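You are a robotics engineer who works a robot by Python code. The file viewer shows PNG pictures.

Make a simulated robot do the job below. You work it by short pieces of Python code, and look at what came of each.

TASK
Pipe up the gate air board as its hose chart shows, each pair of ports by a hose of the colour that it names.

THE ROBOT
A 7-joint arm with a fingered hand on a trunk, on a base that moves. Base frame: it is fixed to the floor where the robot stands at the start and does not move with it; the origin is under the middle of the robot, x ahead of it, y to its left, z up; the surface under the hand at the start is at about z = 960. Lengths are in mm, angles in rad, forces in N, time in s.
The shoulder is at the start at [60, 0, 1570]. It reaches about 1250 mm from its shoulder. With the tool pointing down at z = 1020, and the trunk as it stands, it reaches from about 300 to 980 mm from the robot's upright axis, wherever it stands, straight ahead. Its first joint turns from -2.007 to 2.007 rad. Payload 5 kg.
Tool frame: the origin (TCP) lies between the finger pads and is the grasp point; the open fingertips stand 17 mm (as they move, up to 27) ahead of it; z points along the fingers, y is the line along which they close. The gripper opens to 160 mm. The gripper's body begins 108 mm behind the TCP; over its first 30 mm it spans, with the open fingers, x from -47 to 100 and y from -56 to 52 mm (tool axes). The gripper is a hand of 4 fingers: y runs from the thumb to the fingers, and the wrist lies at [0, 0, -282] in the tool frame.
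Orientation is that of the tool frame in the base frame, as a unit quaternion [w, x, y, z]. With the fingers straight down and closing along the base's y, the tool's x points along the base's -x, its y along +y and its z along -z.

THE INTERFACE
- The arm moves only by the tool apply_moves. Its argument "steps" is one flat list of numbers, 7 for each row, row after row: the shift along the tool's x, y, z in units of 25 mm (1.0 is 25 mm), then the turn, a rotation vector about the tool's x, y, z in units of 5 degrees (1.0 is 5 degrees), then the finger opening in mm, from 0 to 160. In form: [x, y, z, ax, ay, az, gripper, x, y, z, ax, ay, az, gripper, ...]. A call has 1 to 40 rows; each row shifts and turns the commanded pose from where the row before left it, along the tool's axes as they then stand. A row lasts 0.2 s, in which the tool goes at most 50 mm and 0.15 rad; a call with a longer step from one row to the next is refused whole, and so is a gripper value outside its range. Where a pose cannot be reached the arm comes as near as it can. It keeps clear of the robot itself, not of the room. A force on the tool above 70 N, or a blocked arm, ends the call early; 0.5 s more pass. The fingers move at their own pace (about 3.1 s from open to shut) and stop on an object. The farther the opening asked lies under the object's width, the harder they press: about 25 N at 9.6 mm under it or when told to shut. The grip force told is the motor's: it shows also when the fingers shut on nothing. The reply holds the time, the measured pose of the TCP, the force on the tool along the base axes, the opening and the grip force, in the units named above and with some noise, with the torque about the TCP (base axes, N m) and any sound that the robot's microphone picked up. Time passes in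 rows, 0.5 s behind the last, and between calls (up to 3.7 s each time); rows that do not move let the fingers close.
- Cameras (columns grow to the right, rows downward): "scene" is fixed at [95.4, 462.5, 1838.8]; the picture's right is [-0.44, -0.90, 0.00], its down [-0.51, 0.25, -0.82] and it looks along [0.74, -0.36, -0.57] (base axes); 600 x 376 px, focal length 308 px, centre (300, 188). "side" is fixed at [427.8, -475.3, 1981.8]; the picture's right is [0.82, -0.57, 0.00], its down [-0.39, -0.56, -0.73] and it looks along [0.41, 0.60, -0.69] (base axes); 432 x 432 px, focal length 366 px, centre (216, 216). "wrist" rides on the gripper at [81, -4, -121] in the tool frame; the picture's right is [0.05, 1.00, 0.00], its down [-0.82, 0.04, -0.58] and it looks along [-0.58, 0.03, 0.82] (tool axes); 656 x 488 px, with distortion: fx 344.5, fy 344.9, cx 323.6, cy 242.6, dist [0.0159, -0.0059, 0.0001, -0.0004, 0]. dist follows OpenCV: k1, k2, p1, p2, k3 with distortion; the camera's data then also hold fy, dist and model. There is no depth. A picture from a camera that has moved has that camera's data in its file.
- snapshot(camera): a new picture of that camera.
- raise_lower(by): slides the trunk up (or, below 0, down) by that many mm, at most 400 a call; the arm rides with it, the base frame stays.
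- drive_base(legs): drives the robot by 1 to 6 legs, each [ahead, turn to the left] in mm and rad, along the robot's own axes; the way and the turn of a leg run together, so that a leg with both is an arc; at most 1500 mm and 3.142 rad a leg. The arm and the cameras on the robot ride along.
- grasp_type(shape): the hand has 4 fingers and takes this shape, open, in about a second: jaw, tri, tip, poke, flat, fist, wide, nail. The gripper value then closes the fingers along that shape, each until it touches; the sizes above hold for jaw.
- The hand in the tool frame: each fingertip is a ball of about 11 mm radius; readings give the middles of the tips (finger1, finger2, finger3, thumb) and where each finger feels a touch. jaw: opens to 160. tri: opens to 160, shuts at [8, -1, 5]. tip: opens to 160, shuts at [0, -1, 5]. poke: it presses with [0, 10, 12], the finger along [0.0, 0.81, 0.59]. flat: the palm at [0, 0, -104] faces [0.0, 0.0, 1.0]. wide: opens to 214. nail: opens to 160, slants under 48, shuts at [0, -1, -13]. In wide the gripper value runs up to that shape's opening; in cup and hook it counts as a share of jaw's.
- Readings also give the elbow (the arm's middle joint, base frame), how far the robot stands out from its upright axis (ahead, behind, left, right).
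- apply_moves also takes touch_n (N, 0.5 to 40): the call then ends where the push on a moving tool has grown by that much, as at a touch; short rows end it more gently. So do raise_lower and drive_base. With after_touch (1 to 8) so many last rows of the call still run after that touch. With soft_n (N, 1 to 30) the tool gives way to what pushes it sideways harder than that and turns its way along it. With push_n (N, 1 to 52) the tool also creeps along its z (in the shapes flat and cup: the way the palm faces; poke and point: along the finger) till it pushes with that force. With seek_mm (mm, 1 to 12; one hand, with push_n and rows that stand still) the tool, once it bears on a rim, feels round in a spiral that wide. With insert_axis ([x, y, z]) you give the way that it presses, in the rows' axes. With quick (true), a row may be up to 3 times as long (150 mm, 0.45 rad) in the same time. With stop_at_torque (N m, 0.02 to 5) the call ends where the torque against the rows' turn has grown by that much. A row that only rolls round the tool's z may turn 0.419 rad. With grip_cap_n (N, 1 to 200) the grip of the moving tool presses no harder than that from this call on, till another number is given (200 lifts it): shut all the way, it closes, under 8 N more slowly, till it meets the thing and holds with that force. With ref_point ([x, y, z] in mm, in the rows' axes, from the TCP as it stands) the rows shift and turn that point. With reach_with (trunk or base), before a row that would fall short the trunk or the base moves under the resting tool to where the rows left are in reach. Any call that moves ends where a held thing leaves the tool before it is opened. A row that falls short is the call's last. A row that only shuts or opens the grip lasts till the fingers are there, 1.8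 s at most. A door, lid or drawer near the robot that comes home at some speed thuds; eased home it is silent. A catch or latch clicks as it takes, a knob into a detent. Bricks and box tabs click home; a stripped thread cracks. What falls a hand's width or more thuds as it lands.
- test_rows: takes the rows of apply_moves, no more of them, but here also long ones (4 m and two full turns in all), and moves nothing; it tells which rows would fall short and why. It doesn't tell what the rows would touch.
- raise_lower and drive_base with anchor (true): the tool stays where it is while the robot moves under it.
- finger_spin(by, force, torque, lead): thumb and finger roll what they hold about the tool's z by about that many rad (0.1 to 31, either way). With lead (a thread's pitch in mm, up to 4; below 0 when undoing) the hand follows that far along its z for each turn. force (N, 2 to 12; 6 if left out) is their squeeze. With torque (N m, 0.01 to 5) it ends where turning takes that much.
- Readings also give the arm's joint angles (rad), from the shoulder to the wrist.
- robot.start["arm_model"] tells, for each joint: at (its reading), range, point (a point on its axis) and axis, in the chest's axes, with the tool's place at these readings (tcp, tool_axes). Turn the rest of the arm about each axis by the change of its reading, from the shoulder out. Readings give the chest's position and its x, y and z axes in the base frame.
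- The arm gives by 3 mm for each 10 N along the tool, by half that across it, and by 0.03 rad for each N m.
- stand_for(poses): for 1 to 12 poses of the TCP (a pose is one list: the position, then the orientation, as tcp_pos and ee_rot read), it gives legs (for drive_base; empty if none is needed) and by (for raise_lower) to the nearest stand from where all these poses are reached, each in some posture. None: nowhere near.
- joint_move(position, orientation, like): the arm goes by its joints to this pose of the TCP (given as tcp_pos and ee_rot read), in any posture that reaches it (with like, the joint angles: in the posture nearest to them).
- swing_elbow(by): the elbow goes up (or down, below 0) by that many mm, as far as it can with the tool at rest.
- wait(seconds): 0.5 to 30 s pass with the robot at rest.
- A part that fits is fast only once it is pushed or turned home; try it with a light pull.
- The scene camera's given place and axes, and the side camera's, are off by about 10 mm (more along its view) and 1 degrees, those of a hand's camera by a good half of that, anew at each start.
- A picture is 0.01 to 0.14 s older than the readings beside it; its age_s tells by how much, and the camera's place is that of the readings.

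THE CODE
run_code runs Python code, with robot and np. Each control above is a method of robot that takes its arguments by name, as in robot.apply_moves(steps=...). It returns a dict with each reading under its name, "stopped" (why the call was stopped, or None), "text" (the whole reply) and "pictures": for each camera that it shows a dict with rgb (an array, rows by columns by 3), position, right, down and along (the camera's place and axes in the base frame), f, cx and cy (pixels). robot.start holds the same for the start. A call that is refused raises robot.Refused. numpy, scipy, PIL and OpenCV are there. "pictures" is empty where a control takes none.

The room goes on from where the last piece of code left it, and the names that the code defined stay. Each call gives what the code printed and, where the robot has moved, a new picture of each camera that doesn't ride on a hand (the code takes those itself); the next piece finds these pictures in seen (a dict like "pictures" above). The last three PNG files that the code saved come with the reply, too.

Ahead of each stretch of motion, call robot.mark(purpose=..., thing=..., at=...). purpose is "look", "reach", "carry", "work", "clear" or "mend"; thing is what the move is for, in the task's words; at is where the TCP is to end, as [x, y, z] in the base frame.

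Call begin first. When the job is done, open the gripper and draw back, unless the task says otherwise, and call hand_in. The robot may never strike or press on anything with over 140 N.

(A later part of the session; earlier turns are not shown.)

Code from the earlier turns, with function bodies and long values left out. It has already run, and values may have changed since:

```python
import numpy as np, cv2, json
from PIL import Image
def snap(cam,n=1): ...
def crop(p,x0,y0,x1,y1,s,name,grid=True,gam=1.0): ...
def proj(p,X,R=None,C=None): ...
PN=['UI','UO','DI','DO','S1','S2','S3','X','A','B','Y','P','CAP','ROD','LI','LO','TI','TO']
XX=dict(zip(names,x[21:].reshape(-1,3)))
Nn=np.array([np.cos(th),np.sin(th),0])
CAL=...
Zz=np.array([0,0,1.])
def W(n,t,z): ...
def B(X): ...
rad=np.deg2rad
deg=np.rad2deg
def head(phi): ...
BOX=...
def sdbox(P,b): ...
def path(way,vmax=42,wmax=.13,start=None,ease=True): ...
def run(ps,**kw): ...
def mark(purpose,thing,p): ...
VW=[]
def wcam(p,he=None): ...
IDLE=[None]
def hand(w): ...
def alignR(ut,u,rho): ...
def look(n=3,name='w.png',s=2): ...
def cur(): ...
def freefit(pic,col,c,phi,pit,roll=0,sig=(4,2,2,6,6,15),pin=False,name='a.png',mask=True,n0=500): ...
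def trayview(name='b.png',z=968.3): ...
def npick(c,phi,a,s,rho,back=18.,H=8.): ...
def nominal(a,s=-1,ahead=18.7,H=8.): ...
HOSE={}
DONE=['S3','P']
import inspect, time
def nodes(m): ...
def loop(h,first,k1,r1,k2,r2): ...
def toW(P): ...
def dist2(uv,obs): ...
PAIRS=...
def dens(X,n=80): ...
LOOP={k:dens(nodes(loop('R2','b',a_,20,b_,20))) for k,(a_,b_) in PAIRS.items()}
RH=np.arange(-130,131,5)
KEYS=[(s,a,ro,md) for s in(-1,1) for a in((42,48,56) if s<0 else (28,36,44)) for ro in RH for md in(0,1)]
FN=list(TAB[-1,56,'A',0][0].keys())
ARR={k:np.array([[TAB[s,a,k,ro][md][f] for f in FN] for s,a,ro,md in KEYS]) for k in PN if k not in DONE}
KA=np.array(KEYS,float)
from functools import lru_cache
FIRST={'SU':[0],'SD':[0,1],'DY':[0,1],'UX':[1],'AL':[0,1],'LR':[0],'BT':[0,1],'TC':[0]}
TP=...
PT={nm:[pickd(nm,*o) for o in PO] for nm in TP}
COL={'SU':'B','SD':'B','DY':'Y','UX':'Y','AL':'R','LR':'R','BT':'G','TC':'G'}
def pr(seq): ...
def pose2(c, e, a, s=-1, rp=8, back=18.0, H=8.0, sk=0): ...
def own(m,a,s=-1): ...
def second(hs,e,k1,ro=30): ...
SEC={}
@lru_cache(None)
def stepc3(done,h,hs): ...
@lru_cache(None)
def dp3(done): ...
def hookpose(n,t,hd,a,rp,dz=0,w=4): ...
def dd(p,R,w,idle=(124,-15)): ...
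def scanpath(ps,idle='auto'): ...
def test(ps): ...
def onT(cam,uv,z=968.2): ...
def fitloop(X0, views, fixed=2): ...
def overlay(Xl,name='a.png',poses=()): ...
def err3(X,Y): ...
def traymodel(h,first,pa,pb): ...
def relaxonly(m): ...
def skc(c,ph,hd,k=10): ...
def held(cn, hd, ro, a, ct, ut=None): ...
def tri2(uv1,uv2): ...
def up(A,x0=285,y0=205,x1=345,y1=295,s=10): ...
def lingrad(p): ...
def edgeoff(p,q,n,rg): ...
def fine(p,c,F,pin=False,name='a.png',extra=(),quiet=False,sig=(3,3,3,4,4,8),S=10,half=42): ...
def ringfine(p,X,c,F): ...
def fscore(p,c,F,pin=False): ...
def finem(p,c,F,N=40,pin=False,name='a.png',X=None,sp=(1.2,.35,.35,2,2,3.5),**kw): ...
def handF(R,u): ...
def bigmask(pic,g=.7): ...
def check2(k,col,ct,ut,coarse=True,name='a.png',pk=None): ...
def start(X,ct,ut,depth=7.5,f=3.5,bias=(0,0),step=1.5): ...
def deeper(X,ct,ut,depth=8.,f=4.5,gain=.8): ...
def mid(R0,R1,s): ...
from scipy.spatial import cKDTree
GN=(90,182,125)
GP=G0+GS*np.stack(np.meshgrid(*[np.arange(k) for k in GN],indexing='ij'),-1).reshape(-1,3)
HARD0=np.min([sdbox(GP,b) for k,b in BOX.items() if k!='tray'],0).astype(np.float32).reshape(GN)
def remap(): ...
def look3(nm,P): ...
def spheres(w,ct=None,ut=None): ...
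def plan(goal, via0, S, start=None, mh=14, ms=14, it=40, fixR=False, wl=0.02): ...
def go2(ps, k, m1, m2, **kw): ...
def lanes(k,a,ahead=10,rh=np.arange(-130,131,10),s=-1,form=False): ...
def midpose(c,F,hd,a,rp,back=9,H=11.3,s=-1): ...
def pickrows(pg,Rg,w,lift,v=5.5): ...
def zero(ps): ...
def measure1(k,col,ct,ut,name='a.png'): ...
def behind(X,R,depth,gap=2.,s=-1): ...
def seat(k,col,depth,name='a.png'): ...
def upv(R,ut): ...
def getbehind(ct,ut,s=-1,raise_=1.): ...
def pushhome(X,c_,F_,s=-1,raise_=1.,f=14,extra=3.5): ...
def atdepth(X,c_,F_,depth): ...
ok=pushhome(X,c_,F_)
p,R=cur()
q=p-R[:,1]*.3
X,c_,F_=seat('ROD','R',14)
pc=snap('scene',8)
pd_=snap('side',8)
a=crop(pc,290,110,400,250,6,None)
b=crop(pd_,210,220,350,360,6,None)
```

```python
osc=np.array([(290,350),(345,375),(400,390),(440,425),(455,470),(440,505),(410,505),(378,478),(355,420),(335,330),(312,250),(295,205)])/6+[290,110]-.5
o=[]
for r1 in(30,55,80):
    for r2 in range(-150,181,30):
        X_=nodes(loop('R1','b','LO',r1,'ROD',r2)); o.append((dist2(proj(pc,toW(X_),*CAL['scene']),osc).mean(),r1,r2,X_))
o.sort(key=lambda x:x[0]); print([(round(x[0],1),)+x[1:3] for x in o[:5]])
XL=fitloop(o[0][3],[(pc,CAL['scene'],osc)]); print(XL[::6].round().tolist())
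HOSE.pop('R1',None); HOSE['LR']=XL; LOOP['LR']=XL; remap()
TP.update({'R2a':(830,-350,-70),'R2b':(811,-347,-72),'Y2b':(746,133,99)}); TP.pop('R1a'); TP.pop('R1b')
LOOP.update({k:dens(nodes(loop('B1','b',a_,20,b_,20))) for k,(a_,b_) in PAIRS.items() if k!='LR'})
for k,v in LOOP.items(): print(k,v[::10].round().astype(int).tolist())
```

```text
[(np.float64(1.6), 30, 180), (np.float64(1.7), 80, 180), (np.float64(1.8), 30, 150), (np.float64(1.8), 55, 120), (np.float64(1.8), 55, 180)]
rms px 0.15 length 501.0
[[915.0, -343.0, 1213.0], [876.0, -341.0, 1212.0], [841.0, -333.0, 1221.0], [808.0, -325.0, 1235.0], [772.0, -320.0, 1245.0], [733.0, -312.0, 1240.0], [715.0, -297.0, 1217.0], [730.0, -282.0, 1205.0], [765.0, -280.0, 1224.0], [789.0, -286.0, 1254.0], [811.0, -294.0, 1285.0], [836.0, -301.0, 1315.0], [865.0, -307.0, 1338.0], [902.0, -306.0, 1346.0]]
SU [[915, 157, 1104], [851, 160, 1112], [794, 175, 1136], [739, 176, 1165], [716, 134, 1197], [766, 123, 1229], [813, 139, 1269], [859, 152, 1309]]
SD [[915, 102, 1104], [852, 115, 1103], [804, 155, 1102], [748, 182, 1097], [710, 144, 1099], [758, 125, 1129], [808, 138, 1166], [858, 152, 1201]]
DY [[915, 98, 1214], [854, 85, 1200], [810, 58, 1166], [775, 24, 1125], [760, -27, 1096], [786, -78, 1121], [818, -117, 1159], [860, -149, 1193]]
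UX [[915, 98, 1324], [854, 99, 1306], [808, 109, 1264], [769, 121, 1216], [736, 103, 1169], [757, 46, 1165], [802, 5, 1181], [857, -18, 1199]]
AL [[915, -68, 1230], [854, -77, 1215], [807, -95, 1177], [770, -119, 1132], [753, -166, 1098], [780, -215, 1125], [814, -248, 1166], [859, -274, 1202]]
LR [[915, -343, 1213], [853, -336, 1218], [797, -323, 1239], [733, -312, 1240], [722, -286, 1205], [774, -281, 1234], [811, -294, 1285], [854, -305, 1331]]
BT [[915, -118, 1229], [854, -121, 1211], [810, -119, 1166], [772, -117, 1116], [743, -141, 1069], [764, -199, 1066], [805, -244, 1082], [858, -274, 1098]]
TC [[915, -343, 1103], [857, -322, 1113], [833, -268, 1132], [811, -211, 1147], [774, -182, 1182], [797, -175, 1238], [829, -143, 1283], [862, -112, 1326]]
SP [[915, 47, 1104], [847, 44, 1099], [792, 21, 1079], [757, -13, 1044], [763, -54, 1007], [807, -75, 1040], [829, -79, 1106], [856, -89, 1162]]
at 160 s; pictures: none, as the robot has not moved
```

```python
BXS={k:b for k,b in BOX.items() if k!='tray'}
def tabdist(p,R,S,own=None,trees=None):
    P=B(S[:,:3]@R.T+p); r=S[:,3]; h=np.min([sdbox(P,b) for b in BXS.values()],0)-r
    if own is not None: h=np.where(own&(h>-1),9,h)
    dp_=np.abs(P[:,None]-PC[None])-[16,7.5,7.5]; dp_=np.linalg.norm(np.maximum(dp_,0),axis=2)+np.minimum(dp_.max(2),0)-r[:,None]
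    return np.r_[h.min(),dp_.min(0),[(t.query(P)[0]-r).min()-2 for t in trees]]
PC=np.array([B(XX[k])-[16,0,0] for k in PN])
def sph(w,idle):
    IDLE[0]=idle; H=hand(w); IDLE[0]=None; return np.vstack(list(H.values())),np.isin(np.concatenate([[k]*len(v) for k,v in H.items()]),('nails','f2','th'))
SIN,OWN=sph(10,None); SOUT,_=sph(10,(124,-15)); SPU,_=sph(6,(124,-15)); SOP,_=sph(26,(124,-15))
def build_tables():
    global FN,ARR,KEYS,KA,TREES
    TREES=[cKDTree(dens(v,160)[6:-6]) for v in LOOP.values()]; FN=['hard']+list(PN)+['~'+k for k in LOOP]
    KEYS=[(-1,a,ro,md) for a in(44,50,56) for ro in RH for md in(0,1,2)]; KA=np.array(KEYS,float); ARR={}
    for k in PN:
        if k in DONE: continue
        rows_=[]
        for a in(44,50,56):
            cf,u_t=nominal(a,-1,19.5,7.5); cm,_=nominal(a,-1,12,12)
            for ro in RH:
                R=alignR(u_t,Nn,ro); f=lambda p,S:tabdist(p,R,S,OWN,TREES); X=XX[k]
                pu=f(X+Nn*(14.2-38.4)-R@np.array([-7.4,-.8,.3]),SPU); pd0=X+Nn*(14-26.4)-R@cf; p1=X+Nn*(6.8-26.4)-R@cf; p2=X+Nn*(6.8-26.4)-R@cm
                rows_+=[np.minimum(f(pd0,SIN),f(pd0-Nn*6,SOUT)),np.minimum(f(p1,SIN),pu),np.minimum.reduce([f(p2,SIN),f(p2-Nn*2,SOUT),pu])]
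        ARR[k]=np.array(rows_)
t0=time.time(); build_tables(); print(time.time()-t0)
def inscost(k,plugs,loops,top=1,only=None):
    A=ARR[k]; hard=A[:,[FN.index(j) for j in ['hard']+list(plugs)]].min(1); L=A[:,[FN.index('~'+j) for j in loops]]
    c=np.where(hard<1,30,np.maximum(0,7-hard)*.25)+(np.clip(12-L,0,None)/14).sum(1)+(KA[:,3]>0)*.4+(56-KA[:,1])/30+np.maximum(0,np.abs(KA[:,2])-60)/45+np.abs(KA[:,2])/300
    if only is not None: c=c+100*(~only)
    i=np.argsort(c)[:top]; return [(round(c[j],1),k)+tuple(int(x) for x in KEYS[j])+(round(hard[j]),round(L[j].min())) for j in i]
PO=[(-1,a,sk,rp+dr) for a,rp in((56,7),(50,8.5),(44,11)) for sk in(-36,-24,-12,0,12,24,36) for dr in(0,6)]
def pickdist(c,e,s,a,sk,rp,skip=None,extra=None):
    fr=sk!=0; p,R=pose2(c,e,a,s,rp,back=9 if fr else 18,H=11.5 if fr else 7.5,sk=sk); P=B(SOP[:,:3]@R.T+p); r=SOP[:,3]; o={}
    o['hard']=min((np.min([sdbox(P,b) for b in BXS.values()],0)-r).min(),(P[:,2]-r-956)[~OWN].min())
    for k,(n2,t2,ph2) in TP.items():
        L=np.array([n2,t2,968.2])+np.array([-8,0,8])[:,None]*np.array([np.cos(rad(ph2)),np.sin(rad(ph2)),0]); o[k]=99 if skip and k.startswith(skip) else (np.linalg.norm(P[:,None]-L[None],axis=2)-r[:,None]).min()-8
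    for k,t in zip(LOOP,TREES): o['~'+k]=(t.query(P)[0]-r).min()-2
    o['~own']=99 if extra is None else (extra.query(P)[0]-r).min()-2; hd=(deg(np.arctan2(e[1],e[0]))+sk+170)%360-170; o['hd']=hd
    o['j']=max(0,hd-72)/50+max(0,-hd-100)/50; return o
def picktables():
    global PT,SEC
    PT={nm:[pickdist(np.array([v[0],v[1],968.2]),B(head(v[2])),*o,skip=nm) for o in PO] for nm,v in TP.items()}; SEC={}
    for h in PAIRS:
      if PAIRS[h][0] in DONE: continue
      for hs in sorted({k[:2] for k in TP}):
        if hs[0]!=COL[h]: continue
        for f in FIRST[h]:
          for e in 'ab':
            k1=PAIRS[h][f]; m=second(hs,e,k1); X=nodes(m); tr=cKDTree(dens(X[:-4])); SEC[hs,e,k1]=(m,[pickdist(X[-1],m['R'][-1][:,0],*o,skip=hs,extra=tr) for o in PO])
picktables(); print(time.time()-t0)
def solve(first=None):
    base=tuple(k for k in LOOP if k=='SP' or PAIRS[k][0] in DONE); hs_all=sorted({k[:2] for k in TP}); todo=[h for h in PAIRS if PAIRS[h][0] not in DONE]
    @lru_cache(None)
    def ic(k,pl,lo,a,fr): return inscost(k,pl,lo,1,(KA[:,1]==a)&((KA[:,3]==2)|(not fr)))[0]
    def pc_(d,o,lo,used): return (30 if d['hard']<0 else max(0,6-d['hard'])*.15)+sum(max(0,5-d['~'+j]) for j in lo)/18+max(0,5-d['~own'])/14+min(1.5,sum(max(0,-d[k]) for k in TP if k[:2] not in used)/10)+(abs(o[2])/50)**2+d['j']
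    @lru_cache(None)
    def st(done,h,hs):
        dn=[d[0] for d in done]; used=[d[1] for d in done]; pl=tuple(DONE)+tuple(x for j in dn for x in PAIRS[j]); lo=base+tuple(dn); out=[]
        for e in 'ab':
            c1=[pc_(d,o,lo,used) for o,d in zip(PO,PT[hs+e])]
            for f in FIRST[h]:
                k1,k2=PAIRS[h][f],PAIRS[h][1-f]
                b1=min((c+ic(k1,pl,lo,o[1],o[2]!=0)[0],(round(float(c),1),hs+e)+o[1:]+(round(d['hd']),),ic(k1,pl,lo,o[1],o[2]!=0)) for c,o,d in zip(c1,PO,PT[hs+e]))
                b2=min((c+ic(k2,pl+(k1,),lo,o[1],o[2]!=0)[0],(round(float(c),1),)+o[1:]+(round(d['hd']),),ic(k2,pl+(k1,),lo,o[1],o[2]!=0)) for o,d in zip(PO,SEC[hs,e,k1][1]) for c in [pc_(d,o,lo,used)])
                out.append((b1[0]+b2[0],b1[1],b1[2],b2[1],b2[2]))
        return min(out)
    def ex(hs,used): return (.5 if hs=='B3' and 'R2' in hs_all and 'R2' not in used else 0)+(.7 if hs=='Y1' and 'Y2' in hs_all and 'Y2' not in used else 0)
    @lru_cache(None)
    def dp(done):
        dn=[d[0] for d in done]; used=[d[1] for d in done]; o=[]
        for h in todo:
            if h in dn: continue
            for hs in hs_all:
                if hs[0]!=COL[h] or hs in used: continue
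                s=st(done,h,hs); r=dp(tuple(sorted(done+((h,hs),)))); o.append((s[0]+r[0]+ex(hs,used),((h,)+s[1:],)+r[1]))
        return min(o) if o else (0,())
    res=dp(()); print('best',round(res[0],1)); pr(res[1])
    for h in todo:
        for hs in hs_all:
            if hs[0]==COL[h]: s=st((),h,hs); r=dp(((h,hs),)); print(h,hs,round(s[0]+r[0]+ex(hs,[]),1),[x[0]+':'+x[1][1] for x in r[1]])
    return st,dp
ST_,DP_=solve(); print(time.time()-t0)
```

```text
46.16873502731323
60.42419791221619
best 27.7
   SD [(0.4, 'B3b', 56, 0, 7, -122), (0.1, 'S2', -1, 56, -35, 0, 8, 33), (0.0, 56, 0, 7, -96), (1.6, 'DI', -1, 56, 55, 1, 3, 70)]
   BT [(0.3, 'G1a', 56, 0, 7, 83), (0.1, 'TI', -1, 56, -30, 0, 9, 15), (0.5, 50, -24, 8.5, 84), (0.9, 'B', -1, 50, 45, 2, 7, 41)]
   DY [(0.6, 'Y2b', 56, -36, 13, 63), (1.9, 'Y', -1, 56, 105, 2, 8, 10), (1.1, 44, -36, 11, 63), (1.8, 'DO', -1, 44, 35, 2, 3, 31)]
   SU [(0.4, 'B1a', 56, 0, 7, 90), (2.2, 'S1', -1, 56, -120, 1, 8, 11), (1.5, 56, -24, 7, 136), (0.6, 'UI', -1, 56, 60, 2, 7, 61)]
   UX [(1.8, 'Y1a', 50, -12, 14.5, 78), (2.6, 'X', -1, 50, 35, 2, 5, -2), (1.9, 50, -36, 8.5, 50), (0.7, 'UO', -1, 50, 40, 2, 7, 36)]
   AL [(0.9, 'R2b', 44, 0, 17, -72), (0.4, 'A', -1, 44, -15, 0, 9, 16), (1.4, 50, 0, 8.5, -88), (0.4, 'LI', -1, 50, -60, 0, 9, 13)]
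   TC [(0.2, 'G2a', 56, 0, 7, 82), (1.7, 'TO', -1, 56, 120, 0, 9, 20), (0.8, 56, -24, 7, 102), (0.4, 'CAP', -1, 56, 0, 2, 9, 61)]
SU B1 31.8 ['SD:B3b', 'BT:G1a', 'DY:Y2b', 'UX:Y1a', 'AL:R2b', 'TC:G2a']
SU B3 31.9 ['BT:G1a', 'SD:B1a', 'DY:Y2b', 'UX:Y1a', 'AL:R2b', 'TC:G2a']
SD B1 28.8 ['SU:B3b', 'BT:G1a', 'DY:Y2b', 'UX:Y1a', 'AL:R2b', 'TC:G2a']
SD B3 27.7 ['BT:G1a', 'DY:Y2b', 'SU:B1a', 'UX:Y1a', 'AL:R2b', 'TC:G2a']
DY Y1 30.6 ['SD:B3b', 'UX:Y2b', 'BT:G1a', 'AL:R2b', 'SU:B1a', 'TC:G2a']
DY Y2 30.5 ['SD:B3b', 'UX:Y1a', 'BT:G1a', 'AL:R2b', 'SU:B1a', 'TC:G2a']
UX Y1 30.4 ['SD:B3b', 'BT:G1a', 'DY:Y2a', 'AL:R2b', 'SU:B1a', 'TC:G2a']
UX Y2 30.8 ['SD:B3b', 'BT:G1a', 'DY:Y1a', 'AL:R2b', 'SU:B1a', 'TC:G2a']
AL R2 31.3 ['SD:B3b', 'BT:G1a', 'DY:Y1b', 'SU:B1a', 'UX:Y2a', 'TC:G2a']
BT G1 30.2 ['SD:B3b', 'DY:Y2b', 'SU:B1a', 'UX:Y1a', 'AL:R2b', 'TC:G2a']
BT G2 31.6 ['SD:B3b', 'DY:Y2b', 'UX:Y1a', 'AL:R2b', 'TC:G1a', 'SU:B1a']
TC G1 34.2 ['SD:B3b', 'DY:Y1b', 'AL:R2b', 'BT:G2a', 'SU:B1a', 'UX:Y2b']
TC G2 34.6 ['SD:B3b', 'DY:Y1b', 'AL:R2b', 'BT:G1a', 'SU:B1a', 'UX:Y2b']
70.64974617958069
at 160 s; pictures: none, as the robot has not moved
```

```python
def opts(k,pl,lo,top=5):
    o=inscost(k,list(DONE)+pl,[j for j in LOOP if j=='SP' or PAIRS[j][0] in DONE]+lo,60); out=[]; seen_=[]
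    for x in o:
        if x[0]<20 and not any(abs(x[4]-y[4])<20 and (x[5]==2)==(y[5]==2) for y in seen_): seen_.append(x); out.append((float(x[0]),)+x[3:])
    print(k,'after',pl,lo,out[:top])
opts('S1',[],[]); opts('S1',['S2'],[]); opts('S1',['S2','DI'],['SD']); opts('S1',['DO','Y','X','UO'],['DY','UX'])
opts('S2',[],[]); opts('S2',['S1'],[]); opts('S2',['S1','UI'],['SU']); opts('S2',['S1','UI','DI'],['SU']);opts('S2',['S1','DI'],[]); opts('S2',['S1','DO','Y'],['DY'])
opts('DI',['S2'],[]); opts('DI',['S1','S2'],[]); opts('DI',['S1','UI','S2'],['SU']); opts('DI',['S1','S2','DO','Y'],['DY'])
opts('UI',['S1'],[]); opts('UI',['S1','S2','DI'],['SD']); opts('UI',['S1','S2','DI','DO','UO','X','Y'],['SD','DY','UX'])
opts('DO',['Y'],[]); opts('DO',['S1','S2','DI','UI','Y'],['SD','SU']); opts('X',[],[]); opts('X',['S1','S2','DI','UI','Y','DO'],['SD','SU','DY'])
```

```text
S1 after [] [] [(1.6, 44, -100, 0, 9, 98), (1.9, 50, -120, 0, 9, 69), (2.1, 56, 55, 1, 1, 11), (2.1, 44, -100, 2, 7, 94), (2.3, 50, -120, 2, 9, 72)]
S1 after ['S2'] [] [(1.6, 44, -100, 0, 9, 98), (1.9, 50, -120, 0, 9, 69), (2.1, 56, 55, 1, 1, 11), (2.1, 44, -100, 2, 7, 94), (2.3, 50, -120, 2, 9, 72)]
S1 after ['S2', 'DI'] ['SD'] [(2.2, 56, -120, 1, 8, 11), (3.0, 50, -100, 1, 7, -5), (3.3, 56, -120, 2, 3, 11), (3.9, 44, -100, 2, 7, -13), (5.0, 50, 125, 1, 3, -7)]
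S1 after ['DO', 'Y', 'X', 'UO'] ['DY', 'UX'] [(1.6, 44, -100, 0, 9, 82), (1.9, 50, -120, 0, 9, 69), (2.1, 44, -100, 2, 7, 78), (2.3, 50, -120, 2, 9, 72), (5.5, 44, 120, 1, 3, -10)]
S2 after [] [] [(0.1, 56, -35, 0, 8, 33), (0.2, 56, -55, 0, 9, 40), (0.5, 56, -40, 2, 9, 35), (0.6, 56, -75, 0, 9, 42), (0.6, 56, -60, 2, 9, 40)]
S2 after ['S1'] [] [(0.2, 56, -55, 0, 7, 40), (0.6, 56, -75, 0, 9, 42), (0.6, 56, -60, 2, 8, 40), (1.1, 56, -95, 0, 9, 43), (1.1, 56, -80, 2, 7, 42)]
S2 after ['S1', 'UI'] ['SU'] [(1.8, 56, -110, 0, 9, 8), (1.9, 56, -55, 0, 7, -12), (2.2, 56, -110, 2, 8, 7), (2.3, 50, 45, 1, 4, 1), (2.3, 56, -85, 0, 9, -9)]
S2 after ['S1', 'UI', 'DI'] ['SU'] [(1.8, 56, -110, 0, 9, 8), (1.9, 56, -55, 0, 7, -12), (2.2, 56, -110, 2, 8, 7), (2.3, 56, -85, 0, 9, -9), (2.5, 56, -65, 2, 8, -12)]
S2 after ['S1', 'DI'] [] [(0.2, 56, -55, 0, 7, 40), (0.6, 56, -75, 0, 9, 42), (0.6, 56, -60, 2, 8, 40), (1.1, 56, -95, 0, 9, 43), (1.1, 56, -80, 2, 7, 42)]
S2 after ['S1', 'DO', 'Y'] ['DY'] [(0.3, 56, -65, 0, 9, 14), (0.7, 56, -65, 2, 8, 14), (0.8, 56, -85, 0, 9, 39), (1.2, 56, -85, 2, 8, 39), (1.4, 56, -105, 0, 9, 42)]
DI after ['S2'] [] [(1.6, 56, 55, 1, 3, 70), (3.2, 44, 120, 0, 3, 21), (3.9, 44, 120, 2, 1, 16)]
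DI after ['S1', 'S2'] [] [(1.6, 56, 55, 1, 3, 70), (3.2, 44, 120, 0, 3, 21), (3.9, 44, 120, 2, 1, 16)]
DI after ['S1', 'UI', 'S2'] ['SU'] [(3.9, 56, 120, 1, 3, 3), (5.2, 50, 120, 2, 1, -3)]
DI after ['S1', 'S2', 'DO', 'Y'] ['DY'] [(3.0, 56, 55, 1, 3, -8), (5.3, 44, 120, 1, 4, -16), (6.6, 44, 120, 2, 1, -25)]
UI after ['S1'] [] [(0.3, 56, 65, 0, 9, 164), (0.6, 56, 60, 2, 7, 170), (0.8, 56, 85, 0, 9, 150), (1.1, 56, 80, 2, 9, 152), (1.4, 56, 105, 0, 9, 94)]
UI after ['S1', 'S2', 'DI'] ['SD'] [(0.3, 56, 65, 0, 9, 72), (0.6, 56, 60, 2, 7, 77), (0.8, 56, 85, 0, 9, 52), (1.1, 56, 80, 2, 9, 60), (1.4, 56, 105, 0, 9, 28)]
UI after ['S1', 'S2', 'DI', 'DO', 'UO', 'X', 'Y'] ['SD', 'DY', 'UX'] [(0.8, 56, 65, 0, 9, 6), (1.1, 56, 85, 0, 9, 9), (1.1, 56, 60, 2, 7, 5), (1.4, 56, 80, 2, 9, 7), (1.7, 56, 100, 2, 9, 10)]
DO after ['Y'] [] [(0.9, 44, 40, 1, 8, 78), (1.0, 44, -30, 1, 7, 106), (1.6, 56, 115, 0, 9, 13), (1.6, 44, -35, 2, 4, 106), (1.8, 44, 35, 2, 3, 82)]
DO after ['S1', 'S2', 'DI', 'UI', 'Y'] ['SD', 'SU'] [(1.6, 56, 115, 0, 9, 13), (1.9, 56, 110, 2, 7, 17), (4.4, 44, -15, 1, 2, -6), (4.7, 44, 130, 2, 3, -2), (5.2, 44, -35, 1, 3, -13)]
X after [] [] [(1.1, 44, 35, 0, 7, 5), (1.4, 44, 35, 2, 8, 5), (1.7, 50, -25, 1, 3, 19), (1.8, 44, -100, 0, 9, 9), (2.3, 56, 55, 1, 8, -13)]
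X after ['S1', 'S2', 'DI', 'UI', 'Y', 'DO'] ['SD', 'SU', 'DY'] [(1.1, 44, 35, 0, 7, 5), (1.4, 44, 35, 2, 8, 5), (2.3, 56, 55, 1, 8, -13), (3.1, 44, -30, 1, 1, 3), (3.6, 50, 55, 2, 3, -13)]
at 160 s; pictures: none, as the robot has not moved
```

```python
print('handle top',tri2((143,246),(122,185)),'bottom',tri2((174,328),(131,228)))
a=crop(pc,90,200,230,350,5,None); b=crop(pd_,60,110,200,260,5,None); Image.fromarray(np.hstack([a,b])).save('a.png')
c1=W(731,-286,968.2); HD,AA,RPk=-122,56,10
pg,Rg=npick(c1,HD,AA,-1,RPk); print(dd(pg,Rg,24))
def release(w=14,up=4):
    p,R=cur(); return [(p-Nn*4,R,w-2),(p-Nn*12-R[:,2]*up,R,w)]
p,R=cur(); ps0=release(); pre=pg+Zz*19-head(HD)*5
pts=plan((pre,Rg),[(p-Nn*35-R[:,2]*30+Zz*15,mid(R,Rg,.08)),(W(830,-200,1330),mid(R,Rg,.4)),(W(740,-150,1170),mid(R,Rg,.8)),(W(735,-230,1040),Rg)],spheres(24),start=ps0[-1][:2])
ps=ps0+path([q+(w_,) for q,w_ in zip(pts,(16,22,24,24,24))],start=ps0[-1][:2],vmax=42,wmax=.14); ps[2]=ps[2][:2]+(16,); ok=test(ps)
```

```text
handle top [ 864.  356. 1214.] bottom [849. 376. 935.]
([(12, 'f1', 'tray'), (54, 'wrist', 'plugP')], [(23, 'wrist', 'SP'), (95, 'wrist', 'LR')])
plan cost 31.0 -> 21.4 [[849.0, -315.0, 1344.0], [778.0, -276.0, 1282.0], [747.0, -249.0, 1191.0], [742.0, -262.0, 1059.0]]
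22 rows [(-3, 'nails', 'plugROD', 0), (4, 'f2', 'LR', 0), (27, 'nails', 'RODb', 0), (30, 'wrist', 'SP', 21), (31, 'f1', 'tray', 21), (40, 'f1', 'DROP', 17)] 
  every row is in reach
fingertips at the last pose, as now bent (base frame): [[919.0, -94.0, 1003.0], [804.0, -83.0, 997.0], [896.0, -140.0, 1034.0], [778.0, -74.0, 994.0]]
at 160 s; pictures: scene, side, a.png
```

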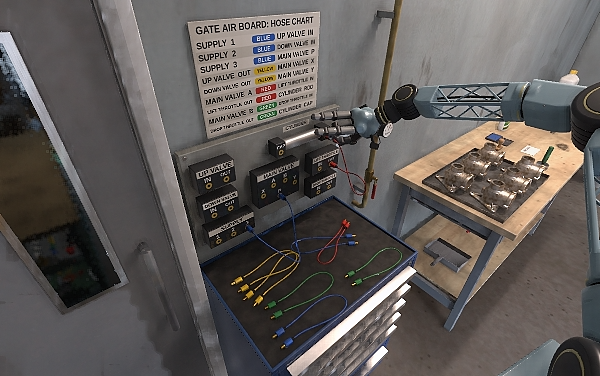

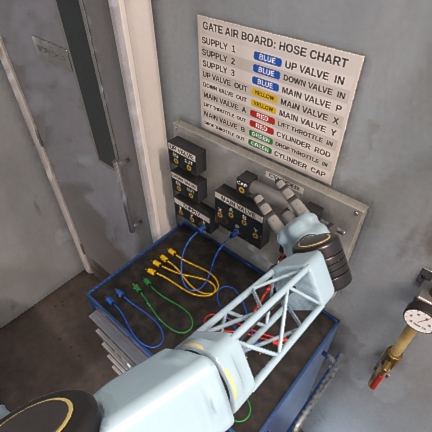

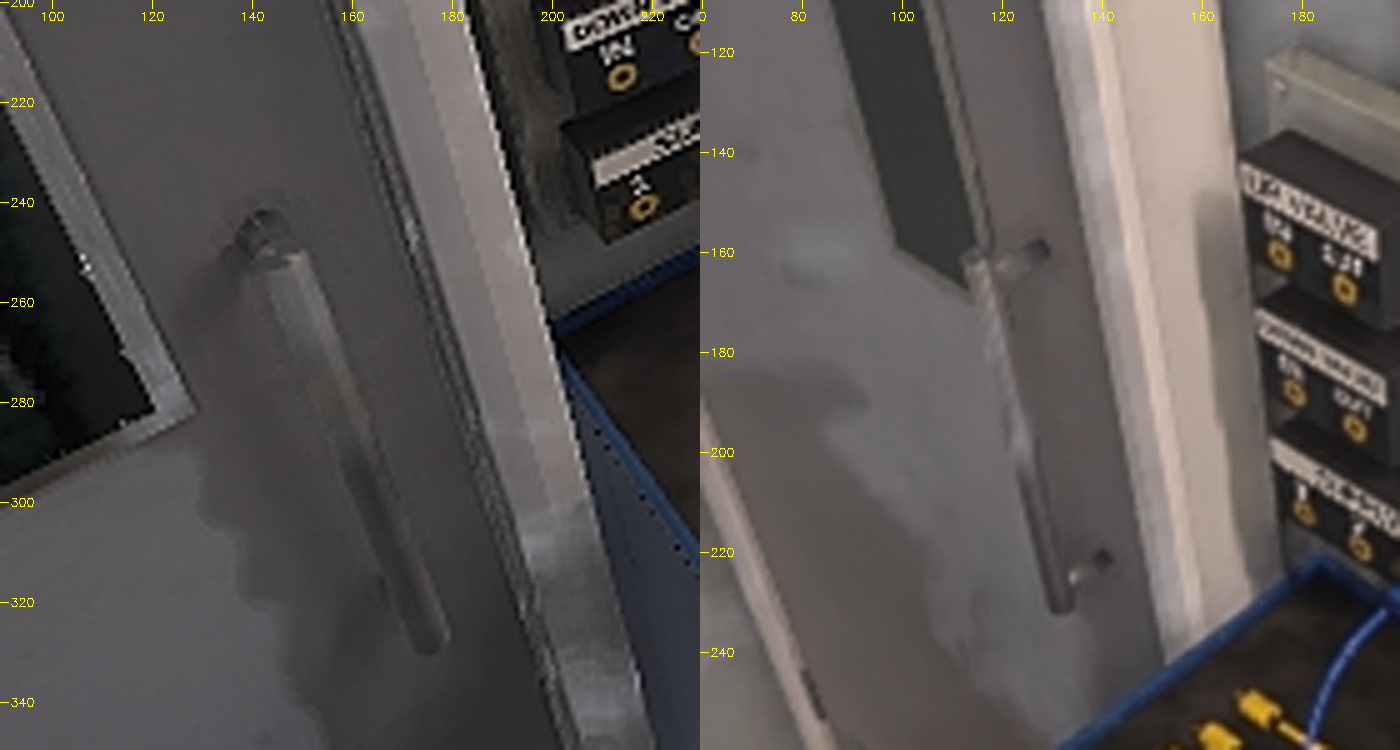

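```python
print(tri2((146.5,251),(114,161)),tri2((175,328),(131.5,230)))
BOX['handle']=(826,900,352,395,920,1290); BXS['handle']=BOX['handle']; HARD0=np.minimum(HARD0,sdbox(GP,BOX['handle']).reshape(GN)); remap()
src=inspect.getsource(plan).replace('se[0]+d0*.2,se[1]+d1*.2','se[0]+d0*.4,se[1]+d1*.3').replace('ms=14','ms=28'); exec(src)
def rowclear(ps): print([min(dd(x[0],x[1],20)[1])[0] for x in ps])
pts=plan((pre,Rg),[(p-Nn*35-R[:,2]*30+Zz*15,mid(R,Rg,.08)),(W(790,-220,1320),mid(R,Rg,.4)),(W(720,-170,1170),mid(R,Rg,.8)),(W(735,-230,1040),Rg)],spheres(24),start=ps0[-1][:2])
ps=ps0+path([q+(w_,) for q,w_ in zip(pts,(16,22,24,24,24))],start=ps0[-1][:2],vmax=42,wmax=.14); ps[2]=ps[2][:2]+(16,); ok=test(ps); rowclear(ps)
```

```text
[ 841.  368. 1270.] [849. 373. 929.]
plan cost 106.3 -> 25.9 [[860.0, -327.0, 1368.0], [784.0, -306.0, 1335.0], [733.0, -242.0, 1215.0], [738.0, -250.0, 1064.0]]
22 rows [(-3, 'nails', 'plugROD', 0), (4, 'f2', 'LR', 0), (27, 'nails', 'RODb', 0), (30, 'wrist', 'SP', 21), (31, 'f1', 'tray', 21), (45, 'f1', 'DROP', 18)] 
  every row is in reach
fingertips at the last pose, as now bent (base frame): [[919.0, -93.0, 1003.0], [804.0, -83.0, 998.0], [896.0, -139.0, 1034.0], [778.0, -74.0, 994.0]]
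[8, 8, 13, 29, 31, 33, 36, 39, 43, 44, 38, 33, 30, 29, 28, 29, 28, 33, 44, 32, 34, 30]
at 160 s; pictures: scene, side
```

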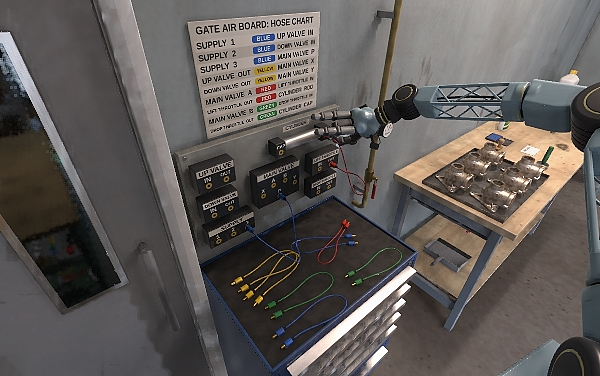

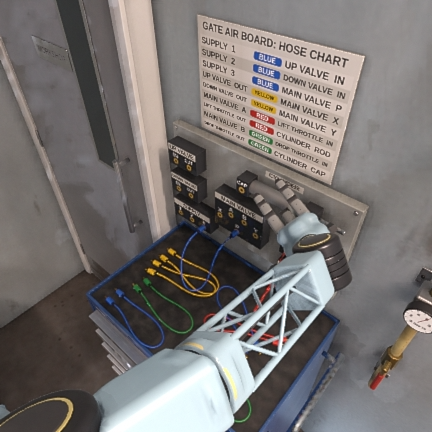

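```python
go2(ps,4,('clear','red hose at CYLINDER ROD'),('reach','blue hose plug',pg))
def findplug(col,c,ph,pit=0,sig=(5,5,1.,7,3,20)):
    pk=look(4); c,F=freefit(pk,col,c,ph,pit,sig=sig,name=None); c,F=fine(pk,c,F); e=B(F[:,0]); return c,F,deg(np.arctan2(e[1],e[0]))
c1,F1,ph1=findplug('B',c1,HD)
```

```text
t 161.3 stop None ntz [ 861.5 -323.6 1364.2] F [-0.1 -0.1  0.2] M [-0.01, 0.06, 0.02] w 15.7 gf 0.1 q [1.042, 0.988, 1.171, 1.497, -0.042, 0.604, -1.843]
    fingertips: [[30.4, 124.9, -14.4], [0.3, 18.9, -12.0], [-29.5, 122.6, -13.1], [0.4, -21.1, -13.1]] | joints allow a turn about the tool's z of: [5.585, -1.745]
t 166.9 stop None ntz [ 743.  -274.1  986.3] F [0.1 0.4 0.3] M [0.02, 0.04, -0.01] w 23.3 gf 0.1 q [-0.592, 1.25, -0.777, 1.51, 0.199, 0.717, 0.419]
    fingertips: [[30.4, 124.9, -14.4], [0.3, 22.9, -11.2], [-29.5, 122.6, -13.1], [-0.1, -25.6, -13.8]] | joints allow a turn about the tool's z of: [3.142, -4.189]
plug [ 728.6 -286.4  967.3] phi,pitch,roll [-124.7    0.7    2.7] score 0.72 n 155 med 0.21 sd [0.1 0.4 0.2 0.1 0.2 0.4]
fine plug [ 729.  -285.8  967.5] phi,pitch,roll [-124.6    0.4    3.3] n 161 med 0.2 sd [0.1 0.3 0.1 0.1 0.1 0.3]
at 167 s; pictures: scene, side, w.png, a.png
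```

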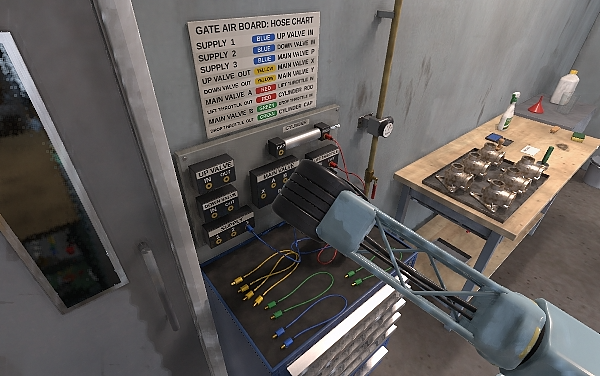

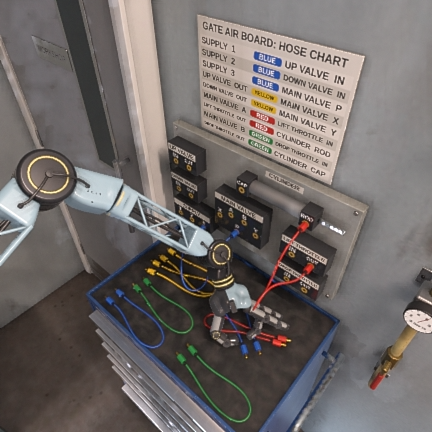

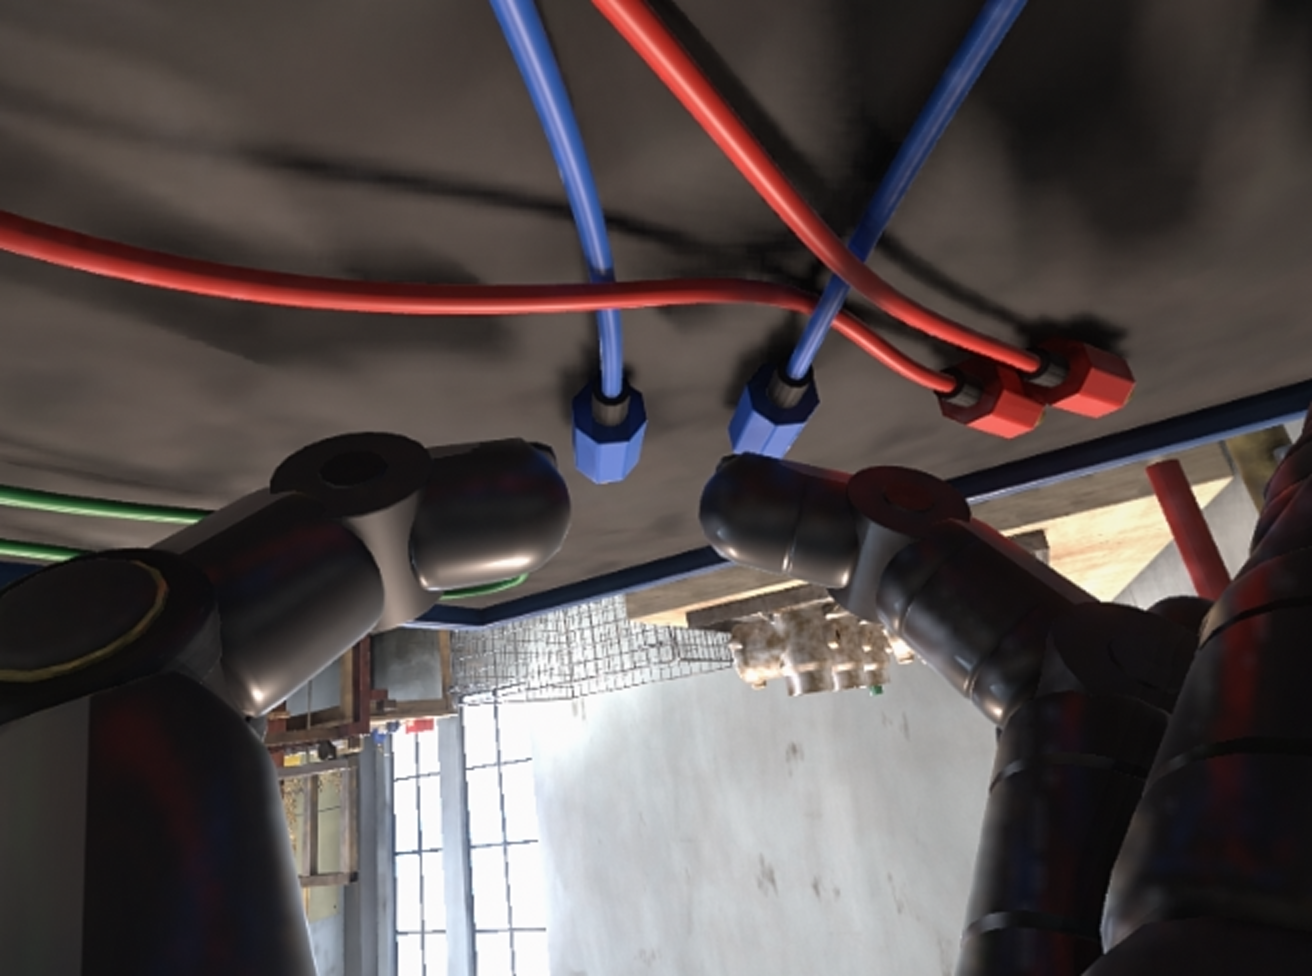

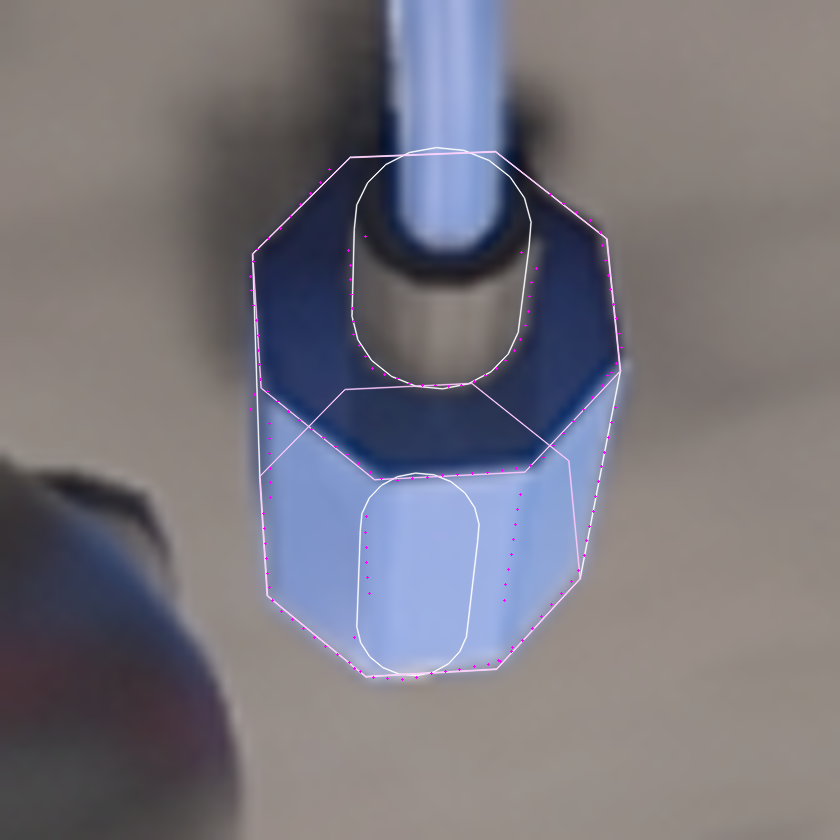

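```python
pd_=snap('side',8); crop(pd_,240,200,340,330,7,'b.png')
HD=ph1; AA=54
pg,Rg=midpose(c1,F1,HD,AA,RPk); print(dd(pg,Rg,24))
c_t,u_t=nominal(AA,-1,11,12)
way=[held((672,-355,1000),-122,10,AA,c_t),held((615,-370,1130),-112,5,AA,c_t),held((625,-350,1290),-85,0,50,c_t),held((685,-320,1440),-60,0,44,c_t)]
lift=Zz*7+head(HD)*7
ps1=pickrows(pg,Rg,24,lift); ps2=zero(path([q+(0,) for q in way],start=(pg+lift,Rg),vmax=30)); test(ps1+ps2); rowclear(ps2)
```

```text
([(14, 'f1', 'tray'), (50, 'wrist', 'plugP')], [(20, 'wrist', 'SP'), (93, 'wrist', 'LR')])
31 rows [(-8, 'f1', 'tray', 7), (2, 'body', 'LR', 17), (20, 'wrist', 'SP', 5), (50, 'wrist', 'plugP', 2), (51, 'f3', 'rimR', 13), (130, 'f3', 'plugROD', 27)] 
  every row is in reach
fingertips at the last pose, as now bent (base frame): [[808.0, -39.0, 1430.0], [750.0, -126.0, 1449.0], [836.0, -71.0, 1472.0], [714.0, -158.0, 1450.0]]
[43, 51, 29, 17, 11, 4, 2, 10, 13, 3, -3, -6, 7, 35, 49, 68, 87, 108, 126, 135]
at 167 s; pictures: scene, side, b.png
```

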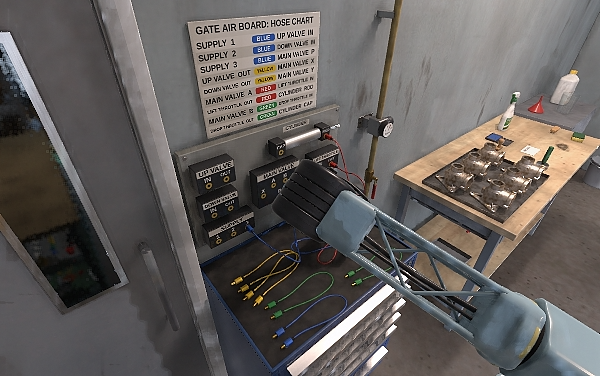

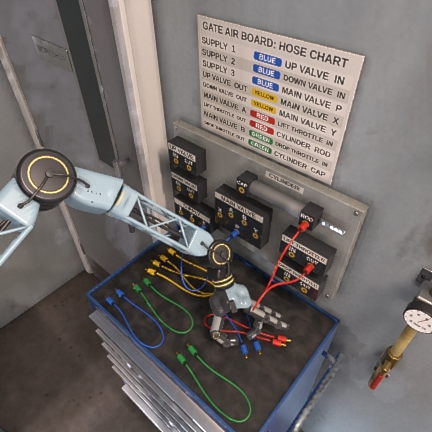

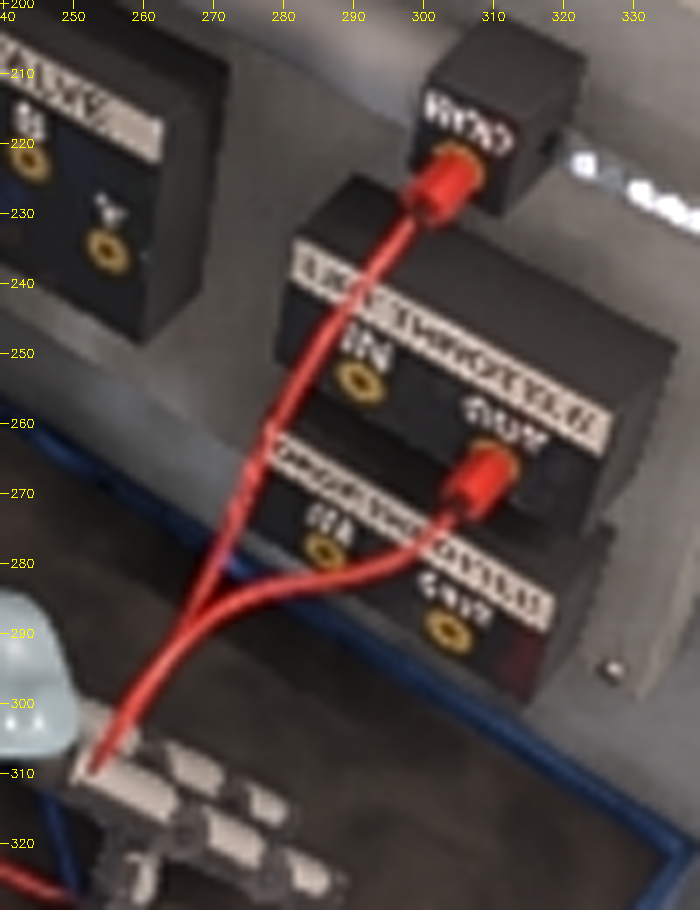

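```python
osd=np.array([(440,535),(400,562),(330,582),(260,592),(210,620),(160,678),(120,730),(93,770),(200,605),(240,510),(275,420),(330,320),(395,240)])/7+[240,200]-.5
XL=fitloop(o[0][3],[(pc,CAL['scene'],osc),(pd_,CAL['side'],osd)]); print(XL[::6].round().tolist()); HOSE['LR']=XL; LOOP['LR']=XL; remap()
way=[held((660,-350,998),-122,10,AA,c_t),held((592,-365,1110),-115,5,AA,c_t),held((595,-355,1290),-90,0,50,c_t),held((680,-320,1440),-60,0,44,c_t)]
ps2=zero(path([q+(0,) for q in way],start=(pg+lift,Rg),vmax=30)); rowclear(ps2)
k=[i for i,x in enumerate(ps2) if x[0][2]>1200][0]
if test(ps1+ps2):
    r=run(ps1[:-2],grip_cap_n=17); mark('carry','blue hose, lifted out of the red one',ps2[-1][0]); r=run(ps1[-2:]+ps2[:k]); pk=look(2)
    crop(snap('side',3),170,250,340,420,5,'a.png'); crop(snap('scene',3),260,150,440,310,5,'b.png')
```

```text
rms px 0.41 length 512.0
[[915.0, -343.0, 1213.0], [873.0, -343.0, 1211.0], [835.0, -333.0, 1223.0], [803.0, -320.0, 1240.0], [771.0, -313.0, 1250.0], [737.0, -314.0, 1240.0], [722.0, -307.0, 1209.0], [740.0, -296.0, 1193.0], [776.0, -294.0, 1211.0], [800.0, -300.0, 1244.0], [818.0, -301.0, 1281.0], [838.0, -301.0, 1315.0], [864.0, -305.0, 1340.0], [902.0, -305.0, 1346.0]]
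[43, 52, 41, 34, 27, 25, 31, 40, 35, 25, 18, 12, 12, 23, 47, 71, 85, 98, 114, 128, 136]
32 rows [(-8, 'f1', 'tray', 7), (20, 'wrist', 'SP', 5), (24, 'f1', 'LR', 22), (50, 'wrist', 'plugP', 2), (51, 'f3', 'rimR', 13), (140, 'f3', 'plugROD', 29)] 
  every row is in reach
fingertips at the last pose, as now bent (base frame): [[803.0, -40.0, 1431.0], [746.0, -127.0, 1449.0], [831.0, -73.0, 1472.0], [709.0, -159.0, 1451.0]]
t 170.0 stop None ntz [ 733.6 -287.6  967.2] F [ 0.1 -0.3  1.3] M [0.01, -0.01, 0.01] w 6.3 gf 16.5 q [-0.588, 1.293, -0.798, 1.494, 0.23, 0.735, 0.442]
    mean force: [0.1, -0.09, 0.54] | fingertips: [[29.6, 107.4, -0.6], [0.4, 11.3, -10.4], [-30.2, 108.1, -0.8], [1.0, -19.1, -13.9]] | touch: [-, [3.0, 5.7, -2.6], -, [5.5, -11.0, -1.6]] | joints allow a turn about the tool's z of: [2.967, -4.189]
t 173.2 stop None ntz [ 594.2 -356.9 1196. ] F [ 0.2  0.1 -0.8] M [-0.01, 0.01, -0.01] w 5.2 gf 16.7 q [-0.665, 0.789, -0.946, 1.995, -0.091, 0.511, 0.012]
    fingertips: [[29.6, 107.4, -0.6], [0.4, 11.3, -10.4], [-29.7, 95.0, 3.8], [0.2, -18.7, -12.5]] | touch: [-, [2.9, 4.3, -2.6], -, [2.5, -10.8, -2.0]] | joints allow a turn about the tool's z of: [4.014, -3.84]
at 173 s; pictures: scene, side, w.png, a.png, b.png
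```

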